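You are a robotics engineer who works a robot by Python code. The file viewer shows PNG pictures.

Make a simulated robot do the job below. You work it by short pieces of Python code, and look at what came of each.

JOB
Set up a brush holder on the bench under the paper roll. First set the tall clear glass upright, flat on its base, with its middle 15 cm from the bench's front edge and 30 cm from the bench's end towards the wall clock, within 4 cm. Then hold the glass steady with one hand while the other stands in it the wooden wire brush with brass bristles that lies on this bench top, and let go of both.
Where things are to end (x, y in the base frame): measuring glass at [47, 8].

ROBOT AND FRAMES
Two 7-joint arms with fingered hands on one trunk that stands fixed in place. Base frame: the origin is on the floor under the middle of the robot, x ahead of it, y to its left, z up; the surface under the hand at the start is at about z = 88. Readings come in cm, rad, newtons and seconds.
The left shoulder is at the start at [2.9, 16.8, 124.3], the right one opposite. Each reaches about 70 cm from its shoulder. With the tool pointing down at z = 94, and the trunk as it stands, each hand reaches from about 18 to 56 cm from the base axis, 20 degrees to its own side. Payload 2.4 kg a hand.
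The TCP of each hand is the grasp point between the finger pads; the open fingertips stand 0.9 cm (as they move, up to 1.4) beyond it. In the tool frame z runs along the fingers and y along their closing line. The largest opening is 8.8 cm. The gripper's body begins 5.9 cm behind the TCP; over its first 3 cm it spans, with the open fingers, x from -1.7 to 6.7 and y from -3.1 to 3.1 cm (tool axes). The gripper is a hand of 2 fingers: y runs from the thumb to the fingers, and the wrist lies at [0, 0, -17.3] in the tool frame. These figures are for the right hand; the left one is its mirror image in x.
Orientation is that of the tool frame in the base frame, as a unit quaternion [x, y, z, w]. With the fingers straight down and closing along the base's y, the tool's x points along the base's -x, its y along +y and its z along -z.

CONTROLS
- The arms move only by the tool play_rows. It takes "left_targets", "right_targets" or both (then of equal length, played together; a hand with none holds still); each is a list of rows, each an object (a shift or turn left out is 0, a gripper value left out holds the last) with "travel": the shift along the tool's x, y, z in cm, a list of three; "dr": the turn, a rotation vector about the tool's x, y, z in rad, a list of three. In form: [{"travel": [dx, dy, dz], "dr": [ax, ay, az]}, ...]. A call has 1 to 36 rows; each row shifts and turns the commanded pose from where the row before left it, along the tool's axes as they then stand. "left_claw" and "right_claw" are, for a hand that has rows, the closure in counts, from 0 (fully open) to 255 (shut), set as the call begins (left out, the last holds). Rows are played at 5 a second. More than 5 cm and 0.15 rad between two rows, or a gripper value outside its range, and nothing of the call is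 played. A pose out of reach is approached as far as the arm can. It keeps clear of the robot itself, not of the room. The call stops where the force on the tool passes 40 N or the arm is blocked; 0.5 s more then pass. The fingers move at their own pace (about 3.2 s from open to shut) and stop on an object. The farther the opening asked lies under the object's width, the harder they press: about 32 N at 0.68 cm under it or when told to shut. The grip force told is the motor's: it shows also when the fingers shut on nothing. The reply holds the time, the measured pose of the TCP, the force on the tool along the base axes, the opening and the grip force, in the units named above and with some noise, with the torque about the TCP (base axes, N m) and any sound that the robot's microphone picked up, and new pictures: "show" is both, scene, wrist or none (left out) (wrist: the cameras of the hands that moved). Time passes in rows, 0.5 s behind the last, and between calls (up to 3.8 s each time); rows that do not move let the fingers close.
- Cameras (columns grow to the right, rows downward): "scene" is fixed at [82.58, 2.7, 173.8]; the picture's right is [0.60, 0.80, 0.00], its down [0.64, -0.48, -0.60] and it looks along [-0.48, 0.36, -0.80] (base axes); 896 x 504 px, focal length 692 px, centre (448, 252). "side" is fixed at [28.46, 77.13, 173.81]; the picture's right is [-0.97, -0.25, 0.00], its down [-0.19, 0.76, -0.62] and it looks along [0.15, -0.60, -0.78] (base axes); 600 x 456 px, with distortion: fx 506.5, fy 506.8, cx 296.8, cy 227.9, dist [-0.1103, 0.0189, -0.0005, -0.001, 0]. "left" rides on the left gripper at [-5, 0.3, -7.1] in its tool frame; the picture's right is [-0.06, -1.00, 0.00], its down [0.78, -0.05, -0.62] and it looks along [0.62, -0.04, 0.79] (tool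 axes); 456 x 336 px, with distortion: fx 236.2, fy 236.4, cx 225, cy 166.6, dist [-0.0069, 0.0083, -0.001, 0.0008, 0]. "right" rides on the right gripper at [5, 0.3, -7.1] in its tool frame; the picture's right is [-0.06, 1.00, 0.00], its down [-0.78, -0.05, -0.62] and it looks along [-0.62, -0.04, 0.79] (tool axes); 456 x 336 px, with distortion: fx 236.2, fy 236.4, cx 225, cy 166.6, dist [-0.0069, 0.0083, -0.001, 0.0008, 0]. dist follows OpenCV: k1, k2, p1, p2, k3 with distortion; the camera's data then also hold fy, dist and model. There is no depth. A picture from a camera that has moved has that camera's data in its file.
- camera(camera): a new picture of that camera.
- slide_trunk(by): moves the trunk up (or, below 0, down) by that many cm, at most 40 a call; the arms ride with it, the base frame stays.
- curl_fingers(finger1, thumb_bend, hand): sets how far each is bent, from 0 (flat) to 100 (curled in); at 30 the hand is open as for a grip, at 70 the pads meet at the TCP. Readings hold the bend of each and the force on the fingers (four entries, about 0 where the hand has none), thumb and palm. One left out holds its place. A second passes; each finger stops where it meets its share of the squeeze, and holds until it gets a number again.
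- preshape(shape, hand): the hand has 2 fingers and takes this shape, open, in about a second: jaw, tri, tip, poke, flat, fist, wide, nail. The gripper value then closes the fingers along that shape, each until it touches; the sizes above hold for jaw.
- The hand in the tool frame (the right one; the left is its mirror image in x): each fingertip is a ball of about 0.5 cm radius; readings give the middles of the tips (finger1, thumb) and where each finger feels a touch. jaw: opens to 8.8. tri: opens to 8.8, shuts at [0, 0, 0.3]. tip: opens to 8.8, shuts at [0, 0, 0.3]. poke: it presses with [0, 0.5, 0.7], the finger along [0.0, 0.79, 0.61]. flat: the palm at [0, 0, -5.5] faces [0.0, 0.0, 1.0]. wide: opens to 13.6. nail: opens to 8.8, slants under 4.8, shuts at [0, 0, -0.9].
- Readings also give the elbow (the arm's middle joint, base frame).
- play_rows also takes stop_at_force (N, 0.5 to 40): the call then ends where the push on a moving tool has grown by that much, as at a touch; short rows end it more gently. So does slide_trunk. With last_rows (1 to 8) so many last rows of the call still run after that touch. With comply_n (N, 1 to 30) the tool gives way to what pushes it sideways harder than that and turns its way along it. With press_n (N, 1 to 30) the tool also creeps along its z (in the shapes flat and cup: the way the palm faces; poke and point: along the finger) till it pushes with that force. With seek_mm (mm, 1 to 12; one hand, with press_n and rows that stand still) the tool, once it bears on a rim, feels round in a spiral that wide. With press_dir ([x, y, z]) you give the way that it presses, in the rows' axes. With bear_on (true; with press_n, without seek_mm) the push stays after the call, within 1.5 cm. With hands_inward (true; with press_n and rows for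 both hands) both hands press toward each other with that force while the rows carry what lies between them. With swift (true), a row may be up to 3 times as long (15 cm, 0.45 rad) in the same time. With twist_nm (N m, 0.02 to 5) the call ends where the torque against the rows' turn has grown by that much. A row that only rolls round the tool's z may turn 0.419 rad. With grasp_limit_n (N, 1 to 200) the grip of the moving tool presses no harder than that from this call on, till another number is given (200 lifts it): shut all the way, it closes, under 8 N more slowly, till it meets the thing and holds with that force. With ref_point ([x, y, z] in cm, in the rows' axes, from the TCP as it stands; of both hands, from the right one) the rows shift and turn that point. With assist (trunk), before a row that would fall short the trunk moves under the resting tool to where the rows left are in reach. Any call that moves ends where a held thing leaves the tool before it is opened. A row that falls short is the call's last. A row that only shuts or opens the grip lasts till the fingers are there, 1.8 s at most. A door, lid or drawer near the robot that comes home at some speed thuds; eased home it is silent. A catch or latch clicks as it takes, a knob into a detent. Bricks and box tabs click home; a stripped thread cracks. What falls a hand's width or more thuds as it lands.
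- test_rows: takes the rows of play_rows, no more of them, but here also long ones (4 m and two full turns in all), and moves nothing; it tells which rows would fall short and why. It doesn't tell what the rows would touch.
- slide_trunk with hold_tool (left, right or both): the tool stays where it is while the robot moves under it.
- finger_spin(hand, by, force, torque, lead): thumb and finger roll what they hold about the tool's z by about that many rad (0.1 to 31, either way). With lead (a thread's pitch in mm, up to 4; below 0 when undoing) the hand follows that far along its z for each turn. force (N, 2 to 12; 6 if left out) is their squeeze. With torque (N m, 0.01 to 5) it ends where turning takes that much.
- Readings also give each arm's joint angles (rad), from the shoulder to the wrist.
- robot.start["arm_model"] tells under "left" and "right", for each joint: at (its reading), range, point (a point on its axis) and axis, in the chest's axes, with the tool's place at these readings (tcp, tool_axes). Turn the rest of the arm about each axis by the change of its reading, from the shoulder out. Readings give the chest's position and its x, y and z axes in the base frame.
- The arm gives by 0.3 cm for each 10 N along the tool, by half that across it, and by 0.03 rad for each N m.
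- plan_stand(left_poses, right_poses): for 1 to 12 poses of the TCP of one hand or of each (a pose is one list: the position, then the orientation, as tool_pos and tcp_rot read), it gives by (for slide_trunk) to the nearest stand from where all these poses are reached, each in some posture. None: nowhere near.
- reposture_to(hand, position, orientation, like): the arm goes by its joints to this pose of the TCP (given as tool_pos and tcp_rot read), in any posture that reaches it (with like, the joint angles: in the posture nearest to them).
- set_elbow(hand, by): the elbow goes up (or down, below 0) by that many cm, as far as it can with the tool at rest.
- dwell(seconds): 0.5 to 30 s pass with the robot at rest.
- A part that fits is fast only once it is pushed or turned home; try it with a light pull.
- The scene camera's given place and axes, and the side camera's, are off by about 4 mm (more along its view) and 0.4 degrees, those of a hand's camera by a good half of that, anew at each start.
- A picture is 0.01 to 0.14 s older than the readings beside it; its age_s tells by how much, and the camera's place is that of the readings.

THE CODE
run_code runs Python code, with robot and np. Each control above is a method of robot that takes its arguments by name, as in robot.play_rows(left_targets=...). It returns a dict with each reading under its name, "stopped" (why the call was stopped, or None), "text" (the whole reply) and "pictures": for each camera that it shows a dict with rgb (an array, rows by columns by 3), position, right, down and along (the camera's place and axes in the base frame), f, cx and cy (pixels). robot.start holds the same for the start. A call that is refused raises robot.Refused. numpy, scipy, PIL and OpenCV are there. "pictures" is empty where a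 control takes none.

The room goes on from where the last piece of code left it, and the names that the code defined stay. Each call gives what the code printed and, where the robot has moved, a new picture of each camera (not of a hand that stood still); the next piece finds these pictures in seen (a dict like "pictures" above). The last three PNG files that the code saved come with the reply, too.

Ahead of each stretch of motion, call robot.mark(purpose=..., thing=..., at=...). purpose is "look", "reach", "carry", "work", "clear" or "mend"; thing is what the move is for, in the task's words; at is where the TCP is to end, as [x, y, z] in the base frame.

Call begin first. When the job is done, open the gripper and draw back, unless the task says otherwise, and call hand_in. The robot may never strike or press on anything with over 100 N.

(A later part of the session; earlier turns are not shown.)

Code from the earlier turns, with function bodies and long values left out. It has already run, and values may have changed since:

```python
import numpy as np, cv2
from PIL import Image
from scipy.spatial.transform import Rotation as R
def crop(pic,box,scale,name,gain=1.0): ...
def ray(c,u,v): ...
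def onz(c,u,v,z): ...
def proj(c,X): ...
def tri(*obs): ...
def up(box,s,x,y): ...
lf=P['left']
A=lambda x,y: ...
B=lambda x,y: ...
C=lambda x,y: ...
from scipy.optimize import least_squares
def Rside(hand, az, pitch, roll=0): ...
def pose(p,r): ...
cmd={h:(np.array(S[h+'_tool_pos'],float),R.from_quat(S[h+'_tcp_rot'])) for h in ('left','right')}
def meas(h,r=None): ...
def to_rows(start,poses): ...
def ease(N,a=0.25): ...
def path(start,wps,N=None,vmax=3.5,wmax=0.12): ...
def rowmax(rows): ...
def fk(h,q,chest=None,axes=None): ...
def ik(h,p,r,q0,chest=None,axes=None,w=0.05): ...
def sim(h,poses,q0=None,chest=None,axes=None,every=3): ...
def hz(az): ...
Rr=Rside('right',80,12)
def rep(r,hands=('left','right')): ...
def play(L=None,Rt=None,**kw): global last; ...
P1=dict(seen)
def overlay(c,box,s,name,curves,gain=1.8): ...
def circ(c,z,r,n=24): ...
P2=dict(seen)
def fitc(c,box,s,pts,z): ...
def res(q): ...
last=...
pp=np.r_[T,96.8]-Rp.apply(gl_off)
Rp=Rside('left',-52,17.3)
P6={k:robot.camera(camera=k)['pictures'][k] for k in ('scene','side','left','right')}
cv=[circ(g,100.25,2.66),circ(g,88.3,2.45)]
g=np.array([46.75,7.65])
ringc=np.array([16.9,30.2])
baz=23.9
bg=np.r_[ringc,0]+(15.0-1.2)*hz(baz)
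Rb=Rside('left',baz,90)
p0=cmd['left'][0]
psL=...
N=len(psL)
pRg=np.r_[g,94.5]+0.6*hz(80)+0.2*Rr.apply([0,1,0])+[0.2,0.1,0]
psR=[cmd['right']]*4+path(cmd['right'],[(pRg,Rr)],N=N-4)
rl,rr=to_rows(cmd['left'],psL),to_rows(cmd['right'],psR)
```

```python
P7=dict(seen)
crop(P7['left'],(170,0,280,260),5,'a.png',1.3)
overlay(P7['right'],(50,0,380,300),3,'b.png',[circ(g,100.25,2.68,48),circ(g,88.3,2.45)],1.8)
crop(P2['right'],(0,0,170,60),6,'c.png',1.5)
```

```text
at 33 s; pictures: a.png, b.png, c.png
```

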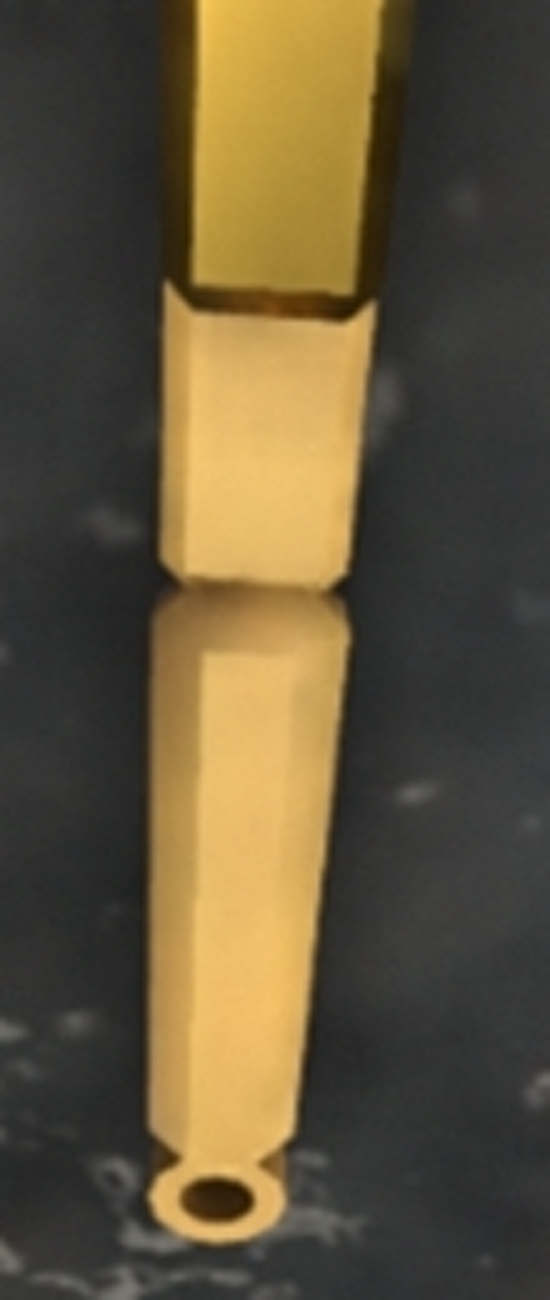

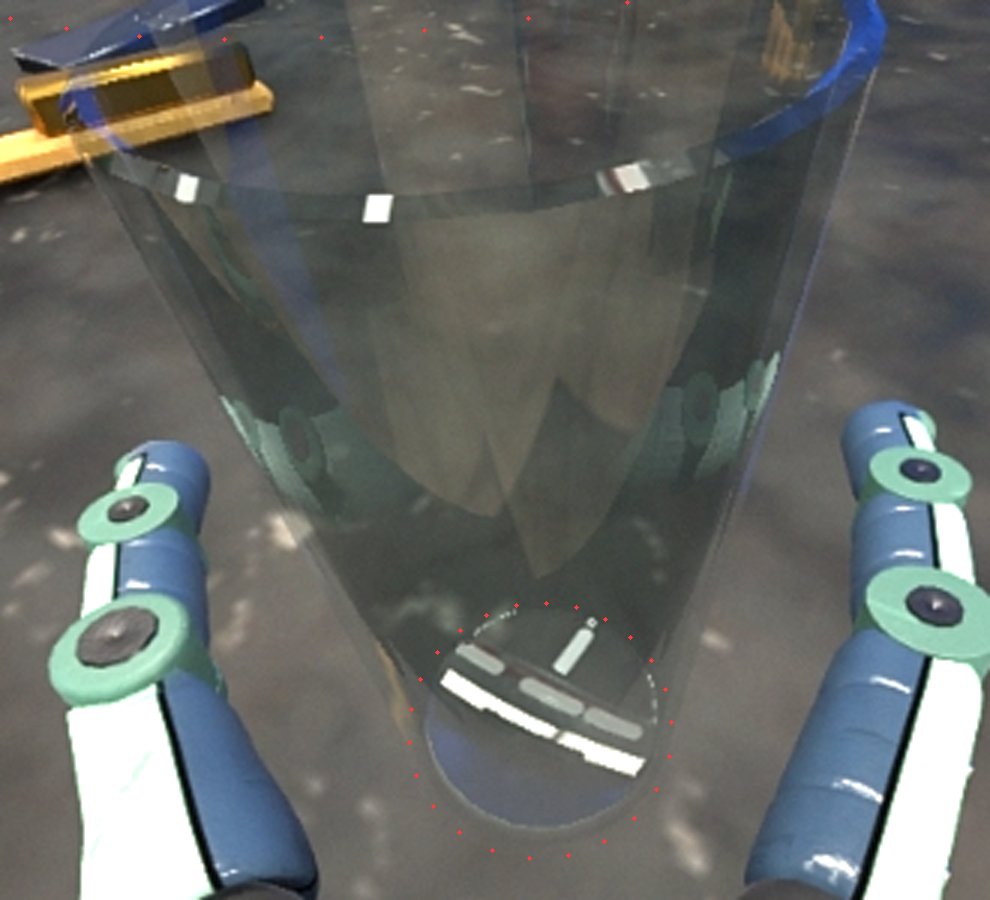

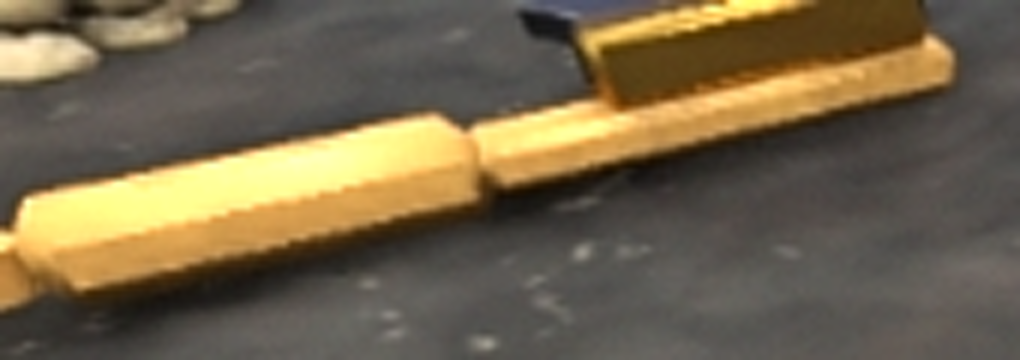

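```python
for h,nm in (('left','a.png'),('right','b.png')):
    p,o=meas(h); tips=p+o.apply(last[h+'_fingertips'])
    c=P7[h]; cur=[]
    for tp in tips:
        d=tp-c['position'];d/=np.linalg.norm(d);e1=np.cross(d,[0,0,1]);e1/=np.linalg.norm(e1);e2=np.cross(d,e1)
        a=np.linspace(0,6.283,16,endpoint=False);cur.append(np.r_[tp[None],tp+0.55*(np.outer(np.cos(a),e1)+np.outer(np.sin(a),e2))])
    print(h,proj(c,tips))
    overlay(c,(40,110,140,190),7,'t1.png',cur,2);overlay(c,(310,110,410,190),7,'t2.png',cur,2)
    Image.fromarray(np.hstack([np.array(Image.open('t1.png')),np.array(Image.open('t2.png'))])).save(nm)
import os; os.remove('t1.png'); os.remove('t2.png')
```

```text
left [[ 91.718 138.274]
 [351.539 152.778]]
right [[356.157 142.78 ]
 [ 99.09  155.909]]
at 33 s; pictures: a.png, b.png
```

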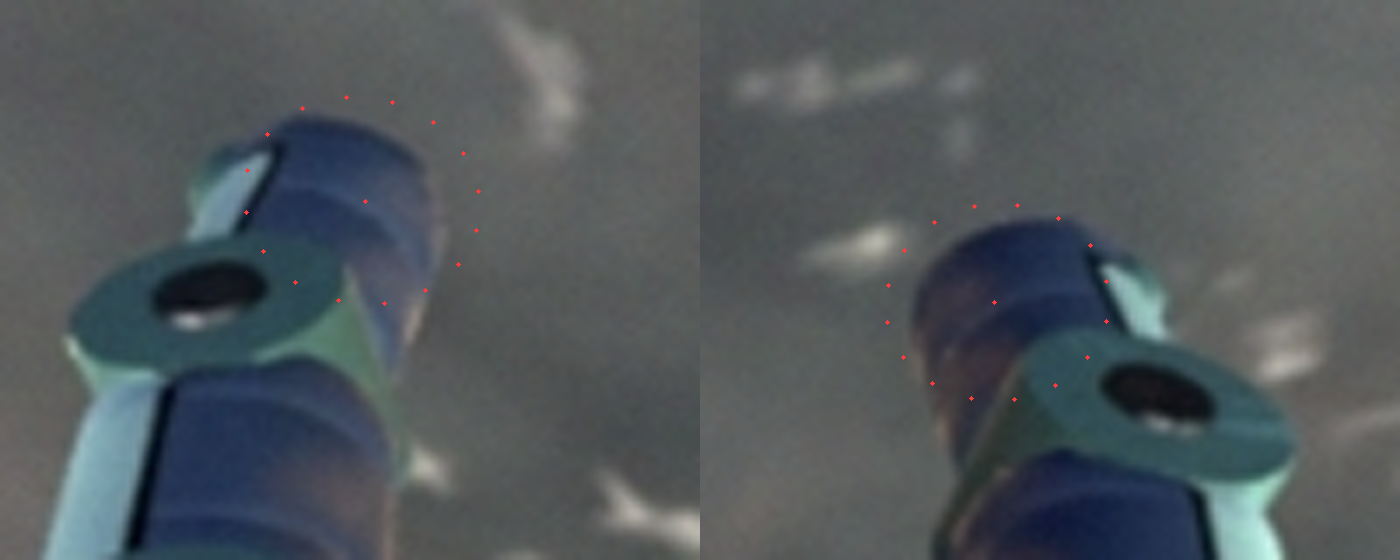

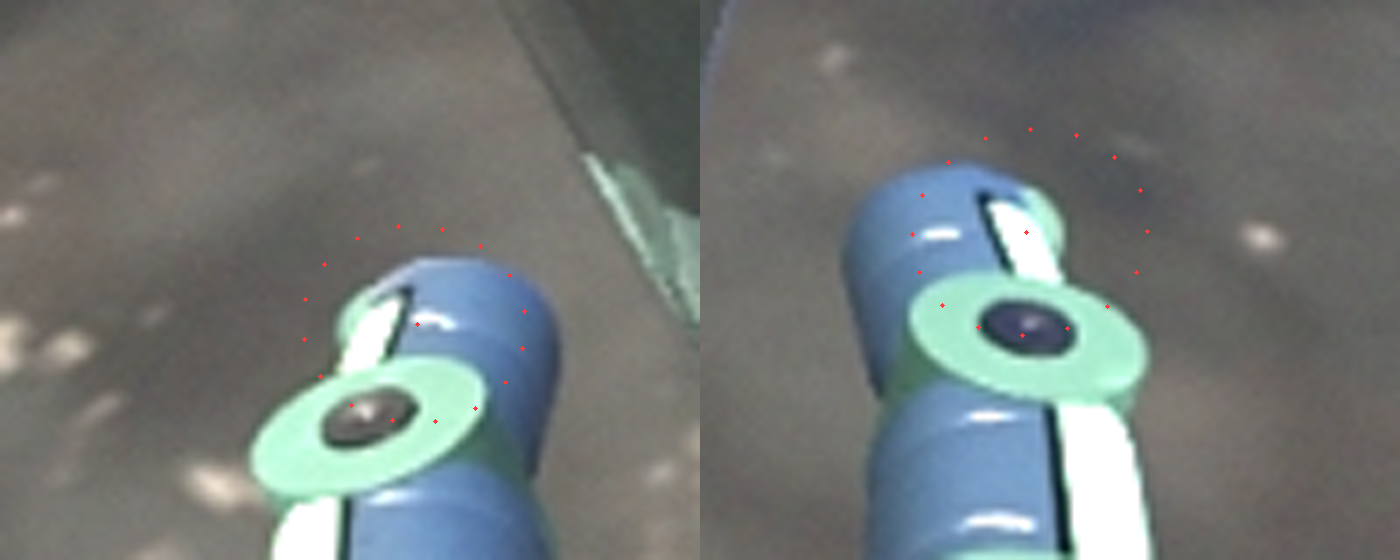

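```python
obs={'left':[(86.2,140.3),(355.0,154.3)],'right':[(346.2,146.8),(104.1,159.9)]}
camoff={}
for h in obs:
    p,o=meas(h); tips=p+o.apply(last[h+'_fingertips']); c=P7[h]
    B_=np.c_[c['right'],c['down'],c['along']]
    s=least_squares(lambda d:(proj({**c,'position':c['position']+B_@d},tips)-np.array(obs[h])).ravel(),np.zeros(3))
    camoff[h]=s.x; print(h,s.x,s.fun)
def cal(c,h): return {**c,'position':c['position']+np.c_[c['right'],c['down'],c['along']]@camoff[h]}
cl=cal(P7['left'],'left'); D=lambda x,y:up((170,0),5,x,y)
cr2=cal(P2['right'],'right'); E=lambda x,y:up((0,0),6,x,y)
cr1=cal(P1['right'],'right'); F=lambda x,y:up((55,80),7,x,y)
l0=cal(lf,'left')
print('ring',tri((cl,*D(217,1198)),(l0,*C(437,771)),(cr1,*F(120,443))))
print('handle top corner far',tri((cl,*D(202,654)),(cr2,*E(432,115))))
print('neck side top corner',tri((cl,*D(349,573)),(cr2,*E(502,160))))
print('bristle corner',tri((cl,*D(354,297)),(cr2,*E(596,47))))
for nm,pts,z in (('neck',[(160,555),(349,573),(165,280),(378,298)],89.35),('ring',[(217,1198),(217,1246)],90.1),('handle top',[(202,654),(293,658),(193,1140),(255,1145)],90.2),('bristle',[(192,286),(354,297),(196,0),(384,0)],91.4)):
    X=np.array([onz(cl,*D(*p),z) for p in pts]); print(nm,X.round(2).tolist(),'along',((X-bg)@hz(baz)).round(2),'across',((X-bg)@hz(baz+90)).round(2))
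crr=cal(P7['right'],'right')
print('glass base right',fitc(crr,(50,0),3,[(415,745),(437,795),(480,828),(540,842),(600,828),(645,792),(665,745)],88.1))
for z in (99.8,99.9,100): print('rim left',z,fitc(cal(P6['left'],'left'),(110,10),3,[(83,290),(100,215),(160,145),(280,92),(410,75),(570,105),(740,220),(795,310),(800,410),(640,570),(490,577),(340,556),(180,477),(100,370)],z))
for z in (99.7,99.8,99.9,100): print('rim right',z,fitc(crr,(50,0),3,[(62,100),(100,160),(185,203),(378,224),(520,212),(630,193),(730,163),(830,110),(884,40)],z))
```

```text
left [ 0.03  -0.093  0.3  ] [ 0.026 -0.45  -0.026  0.471]
right [ 0.089 -0.121 -0.553] [ 0.022  0.432 -0.022 -0.448]
ring (array([17.32, 30.46, 90.05]), [0.1, 0.07, 0.1])
handle top corner far (array([27.07, 35.41, 90.14]), [0.09, 0.09])
neck side top corner (array([28.57, 34.18, 89.34]), [0.01, 0.01])
bristle corner (array([31.56, 35.95, 91.06]), [0.03, 0.03])
neck [[27.72, 36.29, 89.35], [28.56, 34.18, 89.35], [30.52, 37.49, 89.35], [31.39, 35.45, 89.35]] along [-1.44 -1.53  1.6   1.57] across [ 1.19 -1.08  1.15 -1.07]
ring [[17.54, 30.59, 90.1], [16.23, 29.95, 90.1]] along [-13.06 -14.52] across [0.09 0.05]
handle top [[27.19, 35.44, 90.2], [27.64, 34.47, 90.2], [18.92, 31.69, 90.2], [19.28, 30.72, 90.2]] along [ -2.26  -2.25 -11.35 -11.41] across [ 0.62 -0.45  0.54 -0.49]
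bristle [[31.07, 37.31, 91.4], [31.65, 36.01, 91.4], [32.94, 38.15, 91.4], [33.61, 36.87, 91.4]] along [2.04 2.04 4.08 4.18] across [ 0.76 -0.66  0.77 -0.67]
glass base right (array([46.897,  7.865]), np.float64(2.5416477940444344))
rim left 99.8 (array([47.15 ,  7.311]), np.float64(2.8789365923855463))
rim left 99.9 (array([47.092,  7.427]), np.float64(2.8015128195536456))
rim left 100 (array([47.033,  7.543]), np.float64(2.7240890467224945))
rim right 99.7 (array([46.993,  8.407]), np.float64(3.030314505388013))
rim right 99.8 (array([46.958,  8.056]), np.float64(2.865300892324593))
rim right 99.9 (array([46.923,  7.705]), np.float64(2.700287279259005))
rim right 100 (array([46.888,  7.354]), np.float64(2.5352736661954496))
at 33 s; pictures: none, as the robot has not moved
```

```python
g=np.array([46.95,7.7])
bgp=bg+0.6*hz(baz)+0.05*hz(baz+90)+[0.1,0.14,89.25]
psL=path(cmd['left'],[(bgp,Rb)],N=8)
robot.mark(purpose='reach',thing='wooden wire brush (left hand), tall clear glass (right hand)',at=[float(v) for v in bgp])
r=play(psL,[cmd['right']]*8,left_claw=115,right_claw=255,grasp_limit_n=8)
```

```text
t 34.7 stopped None chest [1.97, 0.25, 116.24] [0.9975, -0.0001, -0.0702]
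left pos [29.91 36.18 89.28] cmd [30.14 36.22 89.25] rot err [ 0.001 -0.006  0.002] F [-0.5, -0.4, -0.6] Tq [-0.01, -0.02, -0.04] open 4.84 grip 0.1
   q [1.038, 1.534, -1.311, 1.96, -1.73, 1.26, -0.707] elbow [7.22, 43.52, 114.6] ff [0.1, 0.1, 0.0, 0.0, 0.0, 0.1] tips [[-0.04, 2.94, 0.39], [0.04, -2.96, 0.3]] {"left joints allow a turn about the tool's z of": [2.269, -3.665]}
right pos [47.02  8.15 94.59] cmd [47.25  8.31 94.5 ] rot err [-0.001 -0.001  0.   ] F [0.5, -0.3, -0.1] Tq [0.0, 0.04, 0.02] open 5.34 grip 0.0
   q [0.714, 0.185, -0.614, 1.306, 1.66, -0.944, 0.394] elbow [21.64, -20.23, 96.16] ff [0.0, 0.0, 0.0, 0.0, 0.0, 0.0] tips [[-0.05, 2.72, 0.37], [0.02, -4.02, 0.37]] {"right joints allow a turn about the tool's z of": [2.618, -3.316]}
at 35 s; pictures: scene, right, left, side
```

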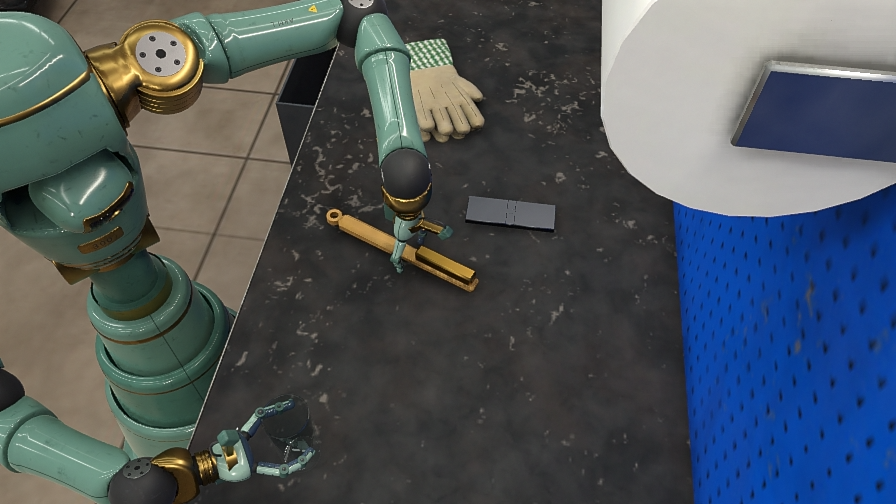

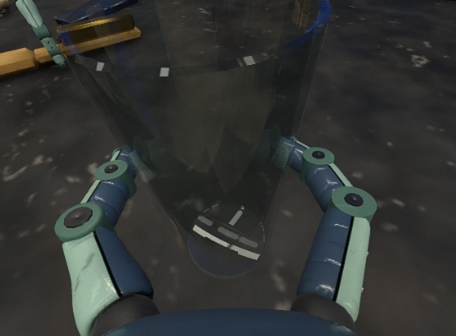

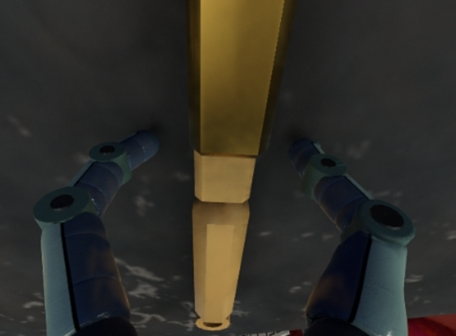

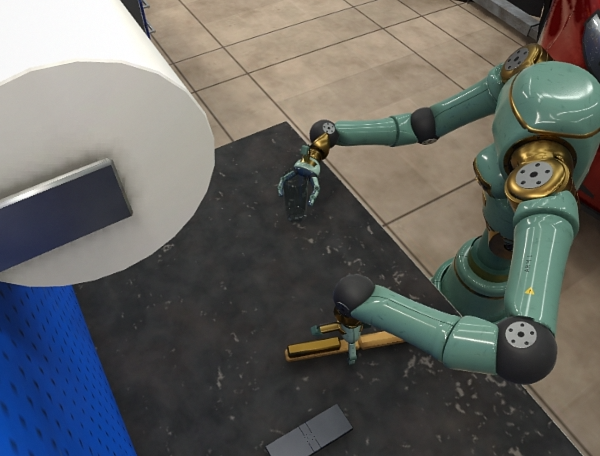

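```python
P8=dict(seen)
r=play([cmd['left']]*2,left_claw=255,grasp_limit_n=26)
```

```text
t 37.2 stopped None chest [1.97, 0.25, 116.24] [0.9975, -0.0001, -0.0702]
left pos [29.91 36.19 89.27] cmd [30.14 36.22 89.25] rot err [ 0.003 -0.005  0.002] F [-0.4, -0.5, 0.3] Tq [0.0, 0.01, -0.03] open 1.68 grip 26.0
   q [1.038, 1.534, -1.311, 1.96, -1.73, 1.26, -0.707] elbow [7.22, 43.52, 114.6] ff [26.5, 0.0, 0.0, 0.0, 26.4, 0.0] tips [[0.05, 1.53, 0.31], [0.04, -1.11, 0.23]] {'left_mean force': [0.02, -0.02, 0.09], 'left_touch': [[0.01, 1.27, 0.31], [0.02, -0.82, 0.19]], "left joints allow a turn about the tool's z of": [2.269, -3.665]}
right pos [47.02  8.16 94.59] cmd [47.25  8.31 94.5 ] rot err [ 0.001 -0.001  0.002] F [-0.1, 0.2, -0.1] Tq [-0.01, -0.01, 0.01] open 3.96 grip 8.4
   q [0.714, 0.185, -0.614, 1.306, 1.66, -0.944, 0.394] elbow [21.64, -20.23, 96.16] ff [8.3, 0.0, 0.0, 0.0, 8.2, 0.0] tips [[0.05, 1.99, 0.46], [0.07, -3.32, 0.4]] {'right_mean force': [-0.03, -0.06, 0.15], 'right_touch': [[-0.04, 1.6, 0.28], [-0.02, -3.23, -1.12]]}
at 37 s; pictures: scene, right, left, side
```

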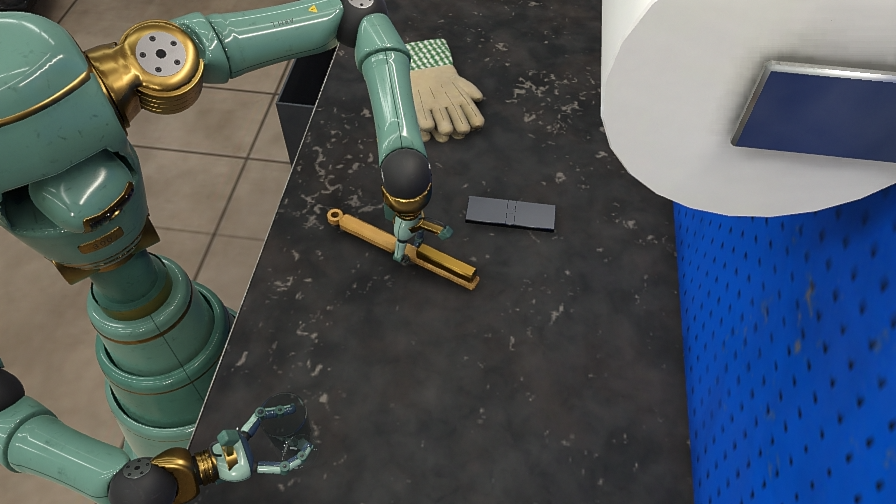

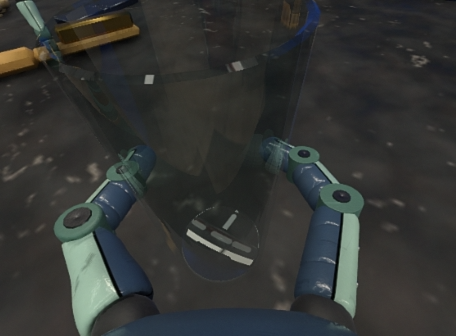

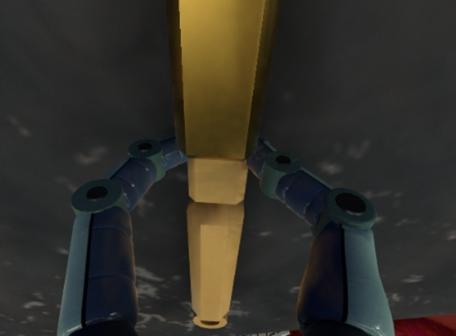

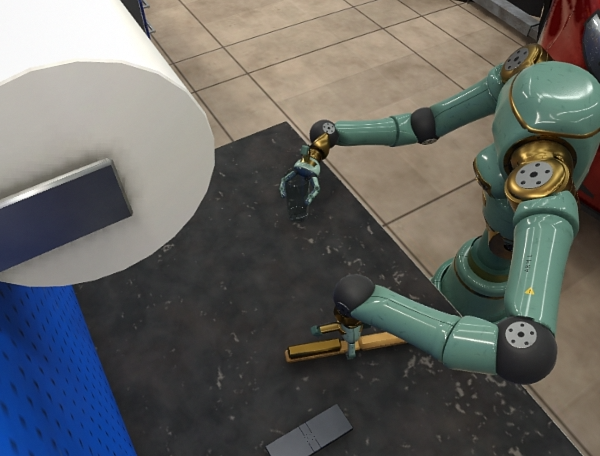

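```python
P9=dict(seen)
robot.mark(purpose='carry',thing='wooden wire brush',at=[46.3,7.5,104.0])
ps=path(cmd['left'],[(bgp+[0.6,-0.6,5.0],Rb)],N=5); ps+=[ps[-1]]*3
r=play(ps)
```

```text
t 38.9 stopped None chest [1.97, 0.25, 116.24] [0.9975, -0.0001, -0.0703]
left pos [30.62 35.54 94.34] cmd [30.74 35.62 94.25] rot err [ 0.003 -0.005  0.002] F [-0.8, -1.2, -1.4] Tq [0.0, 0.0, 0.01] open 1.68 grip 26.5
   q [1.122, 1.552, -1.211, 2.009, -1.651, 1.429, -0.693] elbow [7.07, 43.92, 115.2] ff [26.5, 0.0, 0.1, 0.1, 26.4, 0.0] tips [[0.05, 1.53, 0.31], [0.04, -1.11, 0.23]] {'left_mean force': [-0.08, 0.14, -1.18], 'left_touch': [[0.05, 1.32, 0.33], [0.03, -0.91, 0.2]], "left joints allow a turn about the tool's z of": [2.269, -3.665]}
right pos [47.02  8.16 94.59] cmd [47.25  8.31 94.5 ] rot err [ 0.001 -0.001  0.002] F [0.0, -1.0, 0.0] Tq [-0.01, -0.02, -0.03] open 3.96 grip 8.1
   q [0.714, 0.185, -0.614, 1.306, 1.66, -0.944, 0.394] elbow [21.64, -20.23, 96.16] ff [8.3, 0.0, 0.0, 0.1, 8.3, 0.0] tips [[0.05, 1.99, 0.46], [0.07, -3.32, 0.4]] {'right_mean force': [0.04, -0.1, 0.12], 'right_touch': [[-0.01, 1.74, 0.34], [0.02, -3.23, -1.09]]}
at 39 s; pictures: scene, left, side
```

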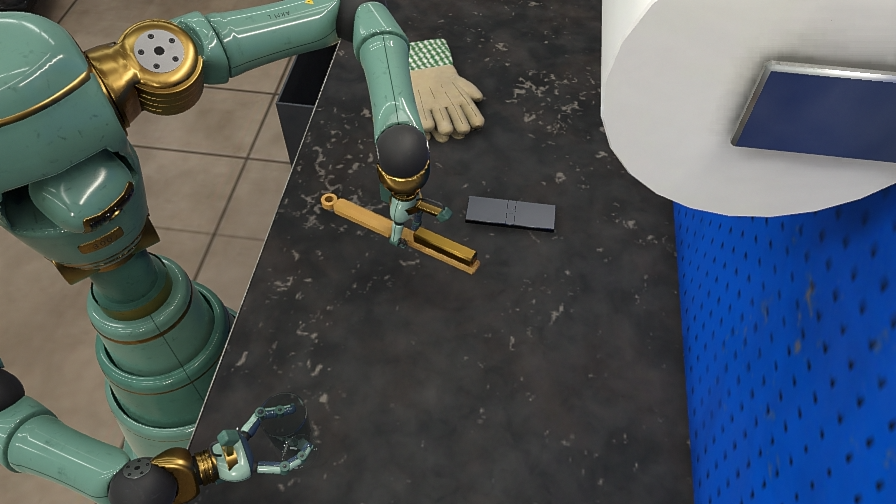

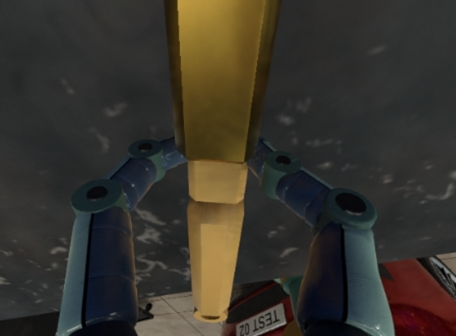

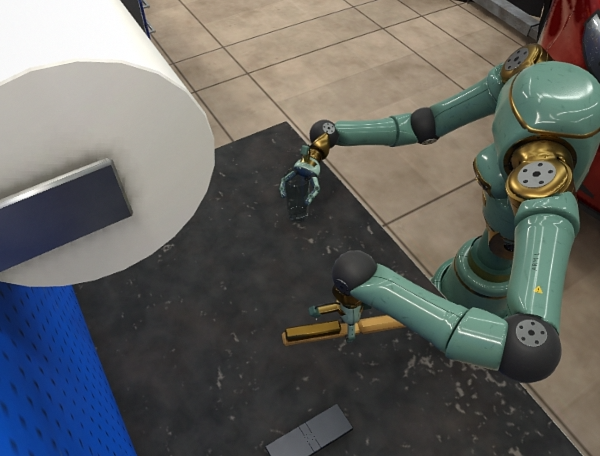

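```python
P10=dict(seen)
crop(P9['left'],(170,280,250,336),8,'t1.png',1.4);crop(P10['left'],(170,280,250,336),8,'t2.png',1.4)
Image.fromarray(np.hstack([np.array(Image.open('t1.png')),np.array(Image.open('t2.png'))])).save('a.png');os.remove('t1.png'); os.remove('t2.png')
crr=cal(robot.camera(camera='right')['pictures']['right'],'right')
g=np.array([46.25,7.55])
overlay(crr,(20,0,350,300),3,'b.png',[circ(g,99.9,2.7,48),circ(g,88.1,2.5)],2.2)
```

```text
at 39 s; pictures: a.png, b.png
```

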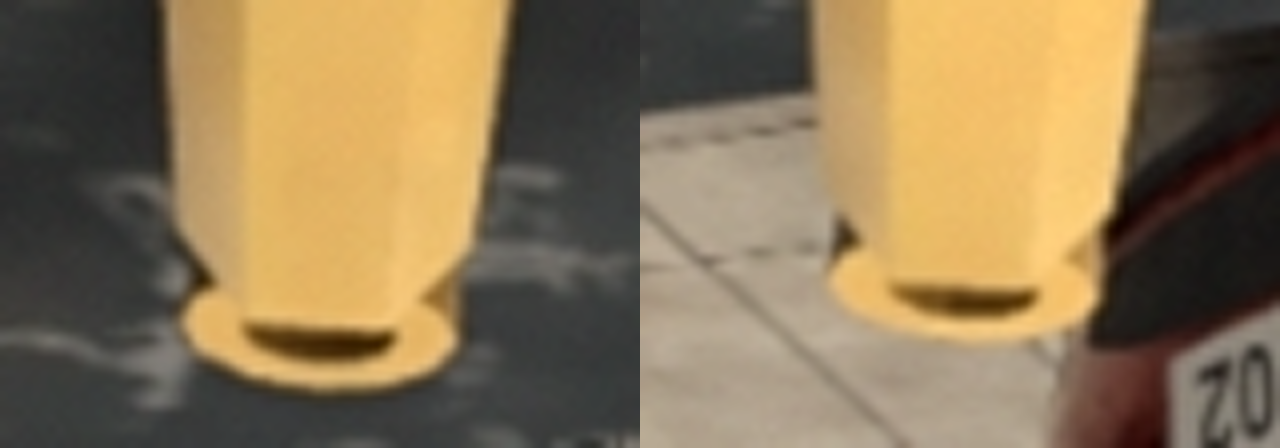

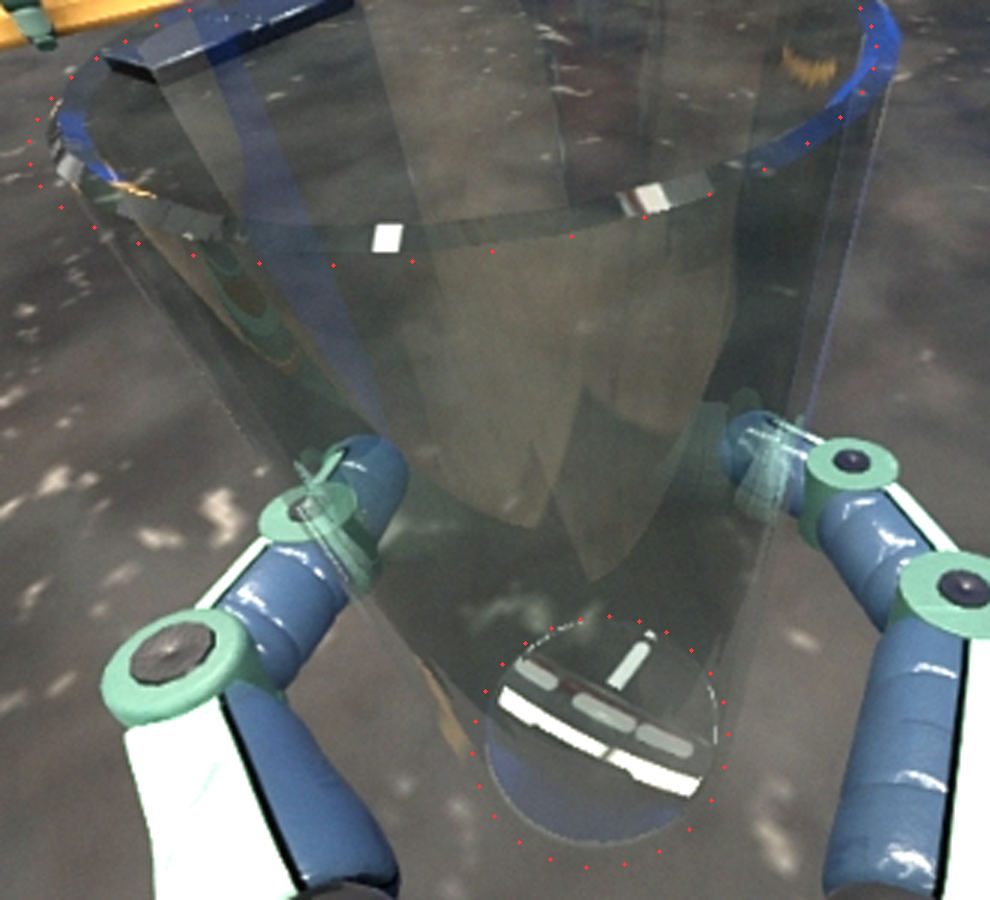

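```python
g=np.array([46.33,7.57])
def ray_tool(c,h,u_,v_,r_=None):
    p,o=meas(h,r_); oo,d=ray(cal(c,h),u_,v_); return o.inv().apply(oo-p),o.inv().apply(d)
piv=np.array([0,0.21,0.27])
def ring_edge(c,u_,v_,L=15.25):
    oo,d=ray_tool(c,'left',u_,v_); b=(oo-piv)@d; s=-b+np.sqrt(b*b-((oo-piv)@(oo-piv)-L*L)); return oo+s*d
for nm,px in (('before lift',(318,393)),('after',(965-640,341))):
    e=ring_edge(P10['left'],*up((170,280),8,*px)); print(nm,e,np.degrees(np.arctan2(piv[2]-e[2]-0.7,e[0])))
def brush_frame(e):
    tip=e+[0,0,0.7]; ax=(tip-piv)/np.linalg.norm(tip-piv); zz=np.cross(ax,[0,1,0]);zz/=np.linalg.norm(zz)
    return tip,R.from_matrix(np.c_[ax,np.cross(zz,ax),zz])
tip,Rbt=brush_frame(e)
def hand_for(tipw,az,lean):
    o=Rside('left',az,lean)*Rbt.inv(); return (np.array(tipw)-o.apply(tip)+[0.12,0.2,-0.08],o)
AZ=-50
pre=hand_for(np.r_[g,102.3],AZ,5)
ps=path(cmd['left'],[([35.5,30,105],Rside('left',2,62)),([42.5,17,116.5],Rside('left',-35,18)),pre],wmax=0.115)
ins=path(pre,[hand_for(np.r_[g,89.3]-0.7*hz(AZ),AZ,8)],N=10)
rows=to_rows(cmd['left'],ps+ins);print(rowmax(rows),robot.test_rows(left_targets=rows)['text'])
q=sim('left',ps+ins,every=2)
print(np.array([p+o.apply(tip) for p,o in ps]).round(1).tolist())
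print(np.array([p+o.apply(piv-0.72*(tip-piv)) for p,o in ps]).round(1).tolist())
```

```text
before lift [15.221  0.165 -0.673] 0.9145915357356885
after [15.241  0.121 -0.246] -0.6916063592846992
(np.float64(3.02), np.float64(0.114), 32) every row is in reach
left fingertips at the last pose, as now bent (base frame): [[48.3, 7.3, 104.4], [46.3, 5.7, 104.4]]
0 [31.  35.4 94.7] err 0.00 [ 1.13  1.53 -1.2   1.99 -1.66  1.43 -0.71] elb [  7.2  43.7 115.3] wr [ 30.6  35.3 112. ]
2 [31.8 34.4 96.6] err 0.00 [ 1.16  1.54 -1.17  2.05 -1.69  1.42 -0.72] elb [  7.   43.8 115.6] wr [ 30.1  34.1 113.8]
4 [33.2 32.8 99.7] err 0.00 [ 1.21  1.55 -1.13  2.14 -1.73  1.41 -0.74] elb [  6.8  43.8 116. ] wr [ 29.1  32.2 116.5]
6 [ 34.9  30.7 103.6] err 0.00 [ 1.27  1.55 -1.07  2.23 -1.78  1.37 -0.79] elb [  6.9  43.8 116.3] wr [ 27.8  30.3 119.4]
8 [ 36.4  28.8 107.3] err 0.00 [ 1.32  1.56 -1.02  2.27 -1.77  1.26 -0.88] elb [  6.5  43.8 116.7] wr [ 26.7  29.8 121.6]
10 [ 37.7  26.7 110.6] err 0.00 [ 1.35  1.58 -0.99  2.28 -1.73  1.09 -0.98] elb [  6.   43.9 117. ] wr [ 26.   29.9 122.9]
12 [ 39.2  24.1 113.4] err 0.00 [ 1.36  1.56 -0.98  2.27 -1.72  0.91 -1.08] elb [  6.5  43.8 116.9] wr [ 26.2  29.6 123.4]
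14 [ 40.9  20.5 115.5] err 0.00 [ 1.35  1.48 -0.98  2.26 -1.76  0.74 -1.14] elb [  8.5  43.6 116.3] wr [ 27.3  28.3 122.8]
16 [ 43.2  15.5 116.8] err 0.00 [ 1.32  1.32 -0.99  2.21 -1.87  0.58 -1.17] elb [ 12.6  42.4 114.8] wr [ 30.   25.6 121.5]
18 [ 45.3  10.7 117.2] err 0.00 [ 1.31  1.14 -1.02  2.11 -1.9   0.49 -1.24] elb [ 16.8  40.4 113.2] wr [ 33.2  22.7 120.2]
20 [ 46.6   7.6 117.4] err 0.00 [ 1.31  1.02 -1.05  2.03 -1.88  0.42 -1.32] elb [ 19.4  38.6 112.3] wr [ 35.3  20.6 119.4]
22 [ 47.    6.8 116.9] err 0.00 [ 1.3   0.99 -1.06  2.01 -1.87  0.39 -1.35] elb [ 19.9  38.1 111.9] wr [ 35.9  20.  118.7]
24 [ 47.    6.8 114.2] err 0.00 [ 1.24  1.   -1.08  2.01 -1.92  0.35 -1.36] elb [ 19.5  38.2 110.9] wr [ 35.9  20.  116.1]
26 [ 47.    6.8 110.9] err 0.00 [ 1.16  1.   -1.1   2.   -1.98  0.29 -1.37] elb [ 19.1  38.2 109.6] wr [ 36.   19.9 113.1]
28 [ 47.    6.8 107.6] err 0.00 [ 1.1   0.99 -1.13  1.98 -2.03  0.24 -1.4 ] elb [ 18.7  38.  108.4] wr [ 36.   19.9 110. ]
30 [ 47.    6.8 104.9] err 0.00 [ 1.05  0.98 -1.16  1.95 -2.05  0.19 -1.42] elb [ 18.5  37.8 107.5] wr [ 36.   19.9 107.5]
31 [ 47.    6.8 104.4] err 0.00 [ 1.04  0.97 -1.16  1.95 -2.06  0.18 -1.43] elb [ 18.5  37.8 107.3] wr [ 36.   19.9 107. ]
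[[16.9, 29.5, 94.0], [17.1, 29.5, 94.2], [17.5, 29.5, 94.6], [18.1, 29.5, 95.0], [18.9, 29.5, 95.6], [20.0, 29.5, 96.3], [21.3, 29.6, 96.9], [22.6, 29.6, 97.6], [24.1, 29.3, 98.3], [25.6, 28.9, 99.0], [27.3, 28.4, 99.6], [29.1, 27.6, 100.2], [31.0, 26.5, 100.7], [33.1, 25.0, 101.1], [35.4, 23.1, 101.5], [37.9, 20.8, 101.8], [40.2, 17.8, 102.0], [42.2, 14.9, 102.1], [43.8, 12.3, 102.1], [45.0, 10.2, 102.2], [45.9, 8.7, 102.2], [46.4, 7.8, 102.2]]
[[41.0, 39.9, 94.8], [41.4, 39.2, 96.0], [42.0, 38.3, 97.6], [42.8, 37.0, 99.6], [43.6, 35.5, 102.2], [44.3, 33.7, 105.1], [44.9, 31.9, 108.0], [45.3, 30.2, 110.7], [45.6, 28.8, 113.3], [45.7, 27.3, 115.8], [45.7, 25.8, 118.1], [45.6, 24.3, 120.3], [45.5, 22.6, 122.2], [45.4, 20.8, 123.9], [45.4, 18.7, 125.3], [45.5, 16.4, 126.5], [45.9, 13.8, 127.3], [46.4, 11.5, 127.7], [47.0, 9.5, 128.0], [47.4, 7.8, 128.2], [47.7, 6.7, 128.3], [47.9, 6.0, 128.3]]
at 39 s; pictures: scene, side
```

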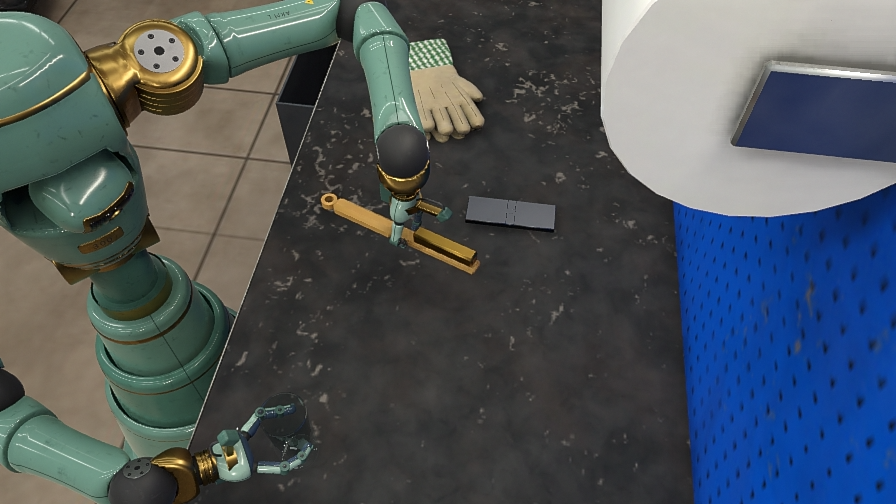

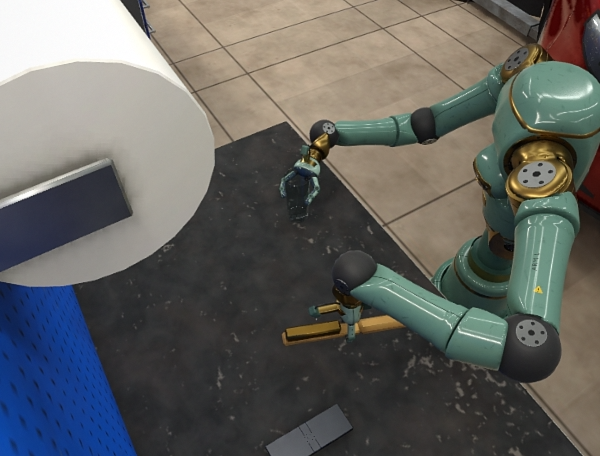

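```python
AZ=-53
pre=hand_for(np.r_[g,102.0],AZ,5)
ps=path(cmd['left'],[([35.5,30,105],Rside('left',2,62)),([42.5,17,116.5],Rside('left',-37,18)),pre],wmax=0.115)
rows=to_rows(cmd['left'],ps);tt=robot.test_rows(left_targets=rows)['text'];print(rowmax(rows),tt)
if tt.startswith('every row'):
    robot.mark(purpose='carry',thing='wooden wire brush',at=[47.0,6.8,104.0])
    r=play(ps)
P11={k:robot.camera(camera=k)['pictures'][k] for k in ('scene','side','left','right')}
crop(P11['right'],(0,0,456,336),2,'a.png',1.6)
```

```text
(np.float64(2.87), np.float64(0.11), 23) every row is in reach
left fingertips at the last pose, as now bent (base frame): [[48.2, 7.3, 117.2], [46.0, 5.8, 117.1]]
t 43.9 stopped None chest [2.21, 0.1, 116.13] [0.9975, -0.0001, -0.0709]
left pos [ 46.73   6.62 117.24] cmd [ 46.92   6.8  117.13] rot err [ 0.003 -0.003  0.   ] F [-0.2, 1.4, -1.1] Tq [-0.01, 0.02, 0.0] open 1.68 grip 25.7
   q [1.372, 1.014, -1.127, 2.007, -1.698, 0.354, -1.496] elbow [19.83, 38.41, 112.96] ff [26.1, 0.0, 0.1, 0.0, 26.2, 0.0] tips [[0.03, 1.38, 0.33], [0.03, -1.16, 0.22]] {'left_touch': [[-0.12, 1.19, 0.28], [-0.02, -1.0, 0.28]], "left joints allow a turn about the tool's z of": [2.793, -4.538]}
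right pos [47.03  8.15 94.59] cmd [47.25  8.31 94.5 ] rot err [ 0.001 -0.001  0.002] F [0.0, -0.5, -1.2] Tq [-0.03, -0.03, -0.01] open 3.96 grip 8.7
   q [0.714, 0.188, -0.62, 1.309, 1.662, -0.941, 0.396] elbow [21.81, -20.21, 96.01] ff [8.3, 0.0, 0.0, 0.0, 8.4, 0.0] tips [[0.05, 1.99, 0.46], [0.07, -3.32, 0.4]] {'right_touch': [[-0.03, 1.67, 0.31], [-0.07, -3.2, -1.02]]}
at 44 s; pictures: scene, left, side, a.png
```

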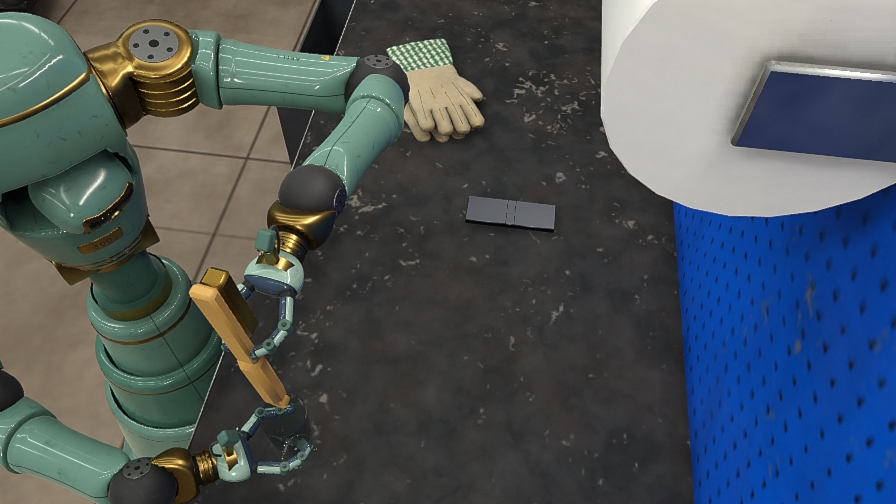

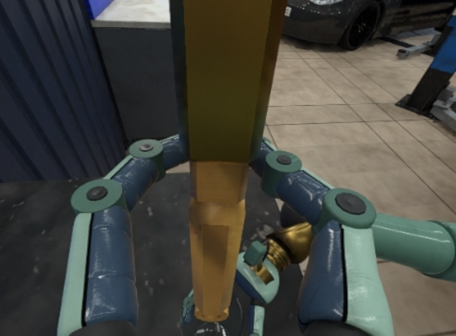

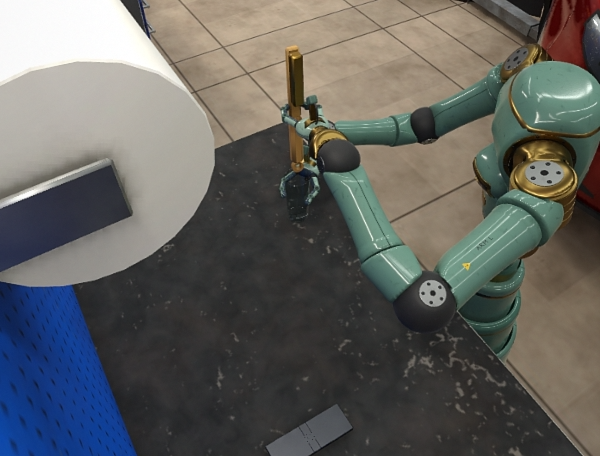

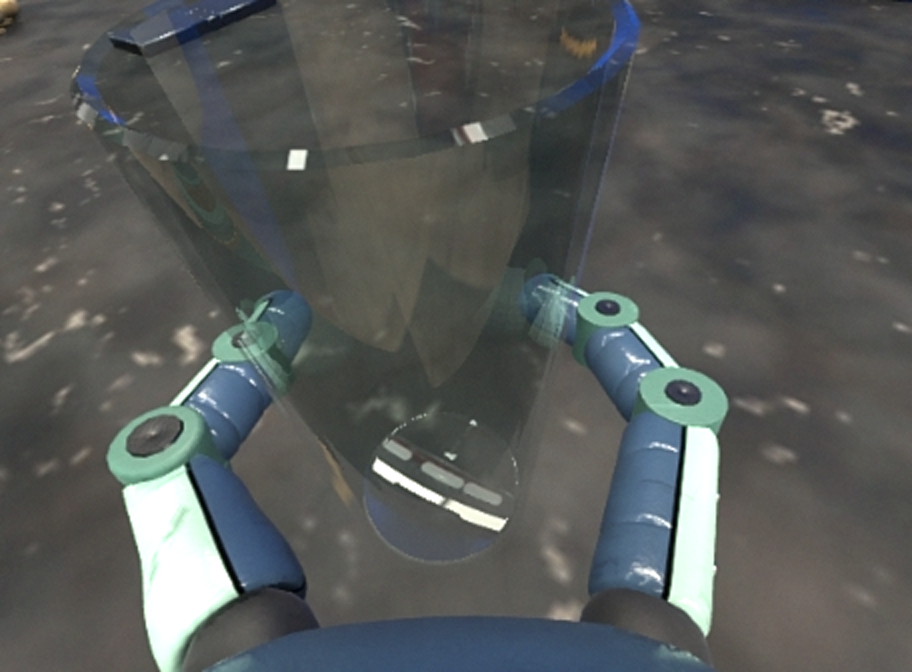

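```python
p,o=meas('left'); tw=p+o.apply(tip); print('tip',tw)
cv=[circ(g,99.9,2.7,36),tw[None],np.r_[g,99.9][None]]
overlay(cal(P11['left'],'left'),(160,255,280,336),8,'a.png',cv,2.2)
overlay(P11['scene'],(240,365,330,460),9,'b.png',cv,2)
overlay(P11['side'],(268,145,328,225),11,'c.png',cv,2)
```

```text
tip [ 46.308   7.641 102.032]
at 44 s; pictures: a.png, b.png, c.png
```

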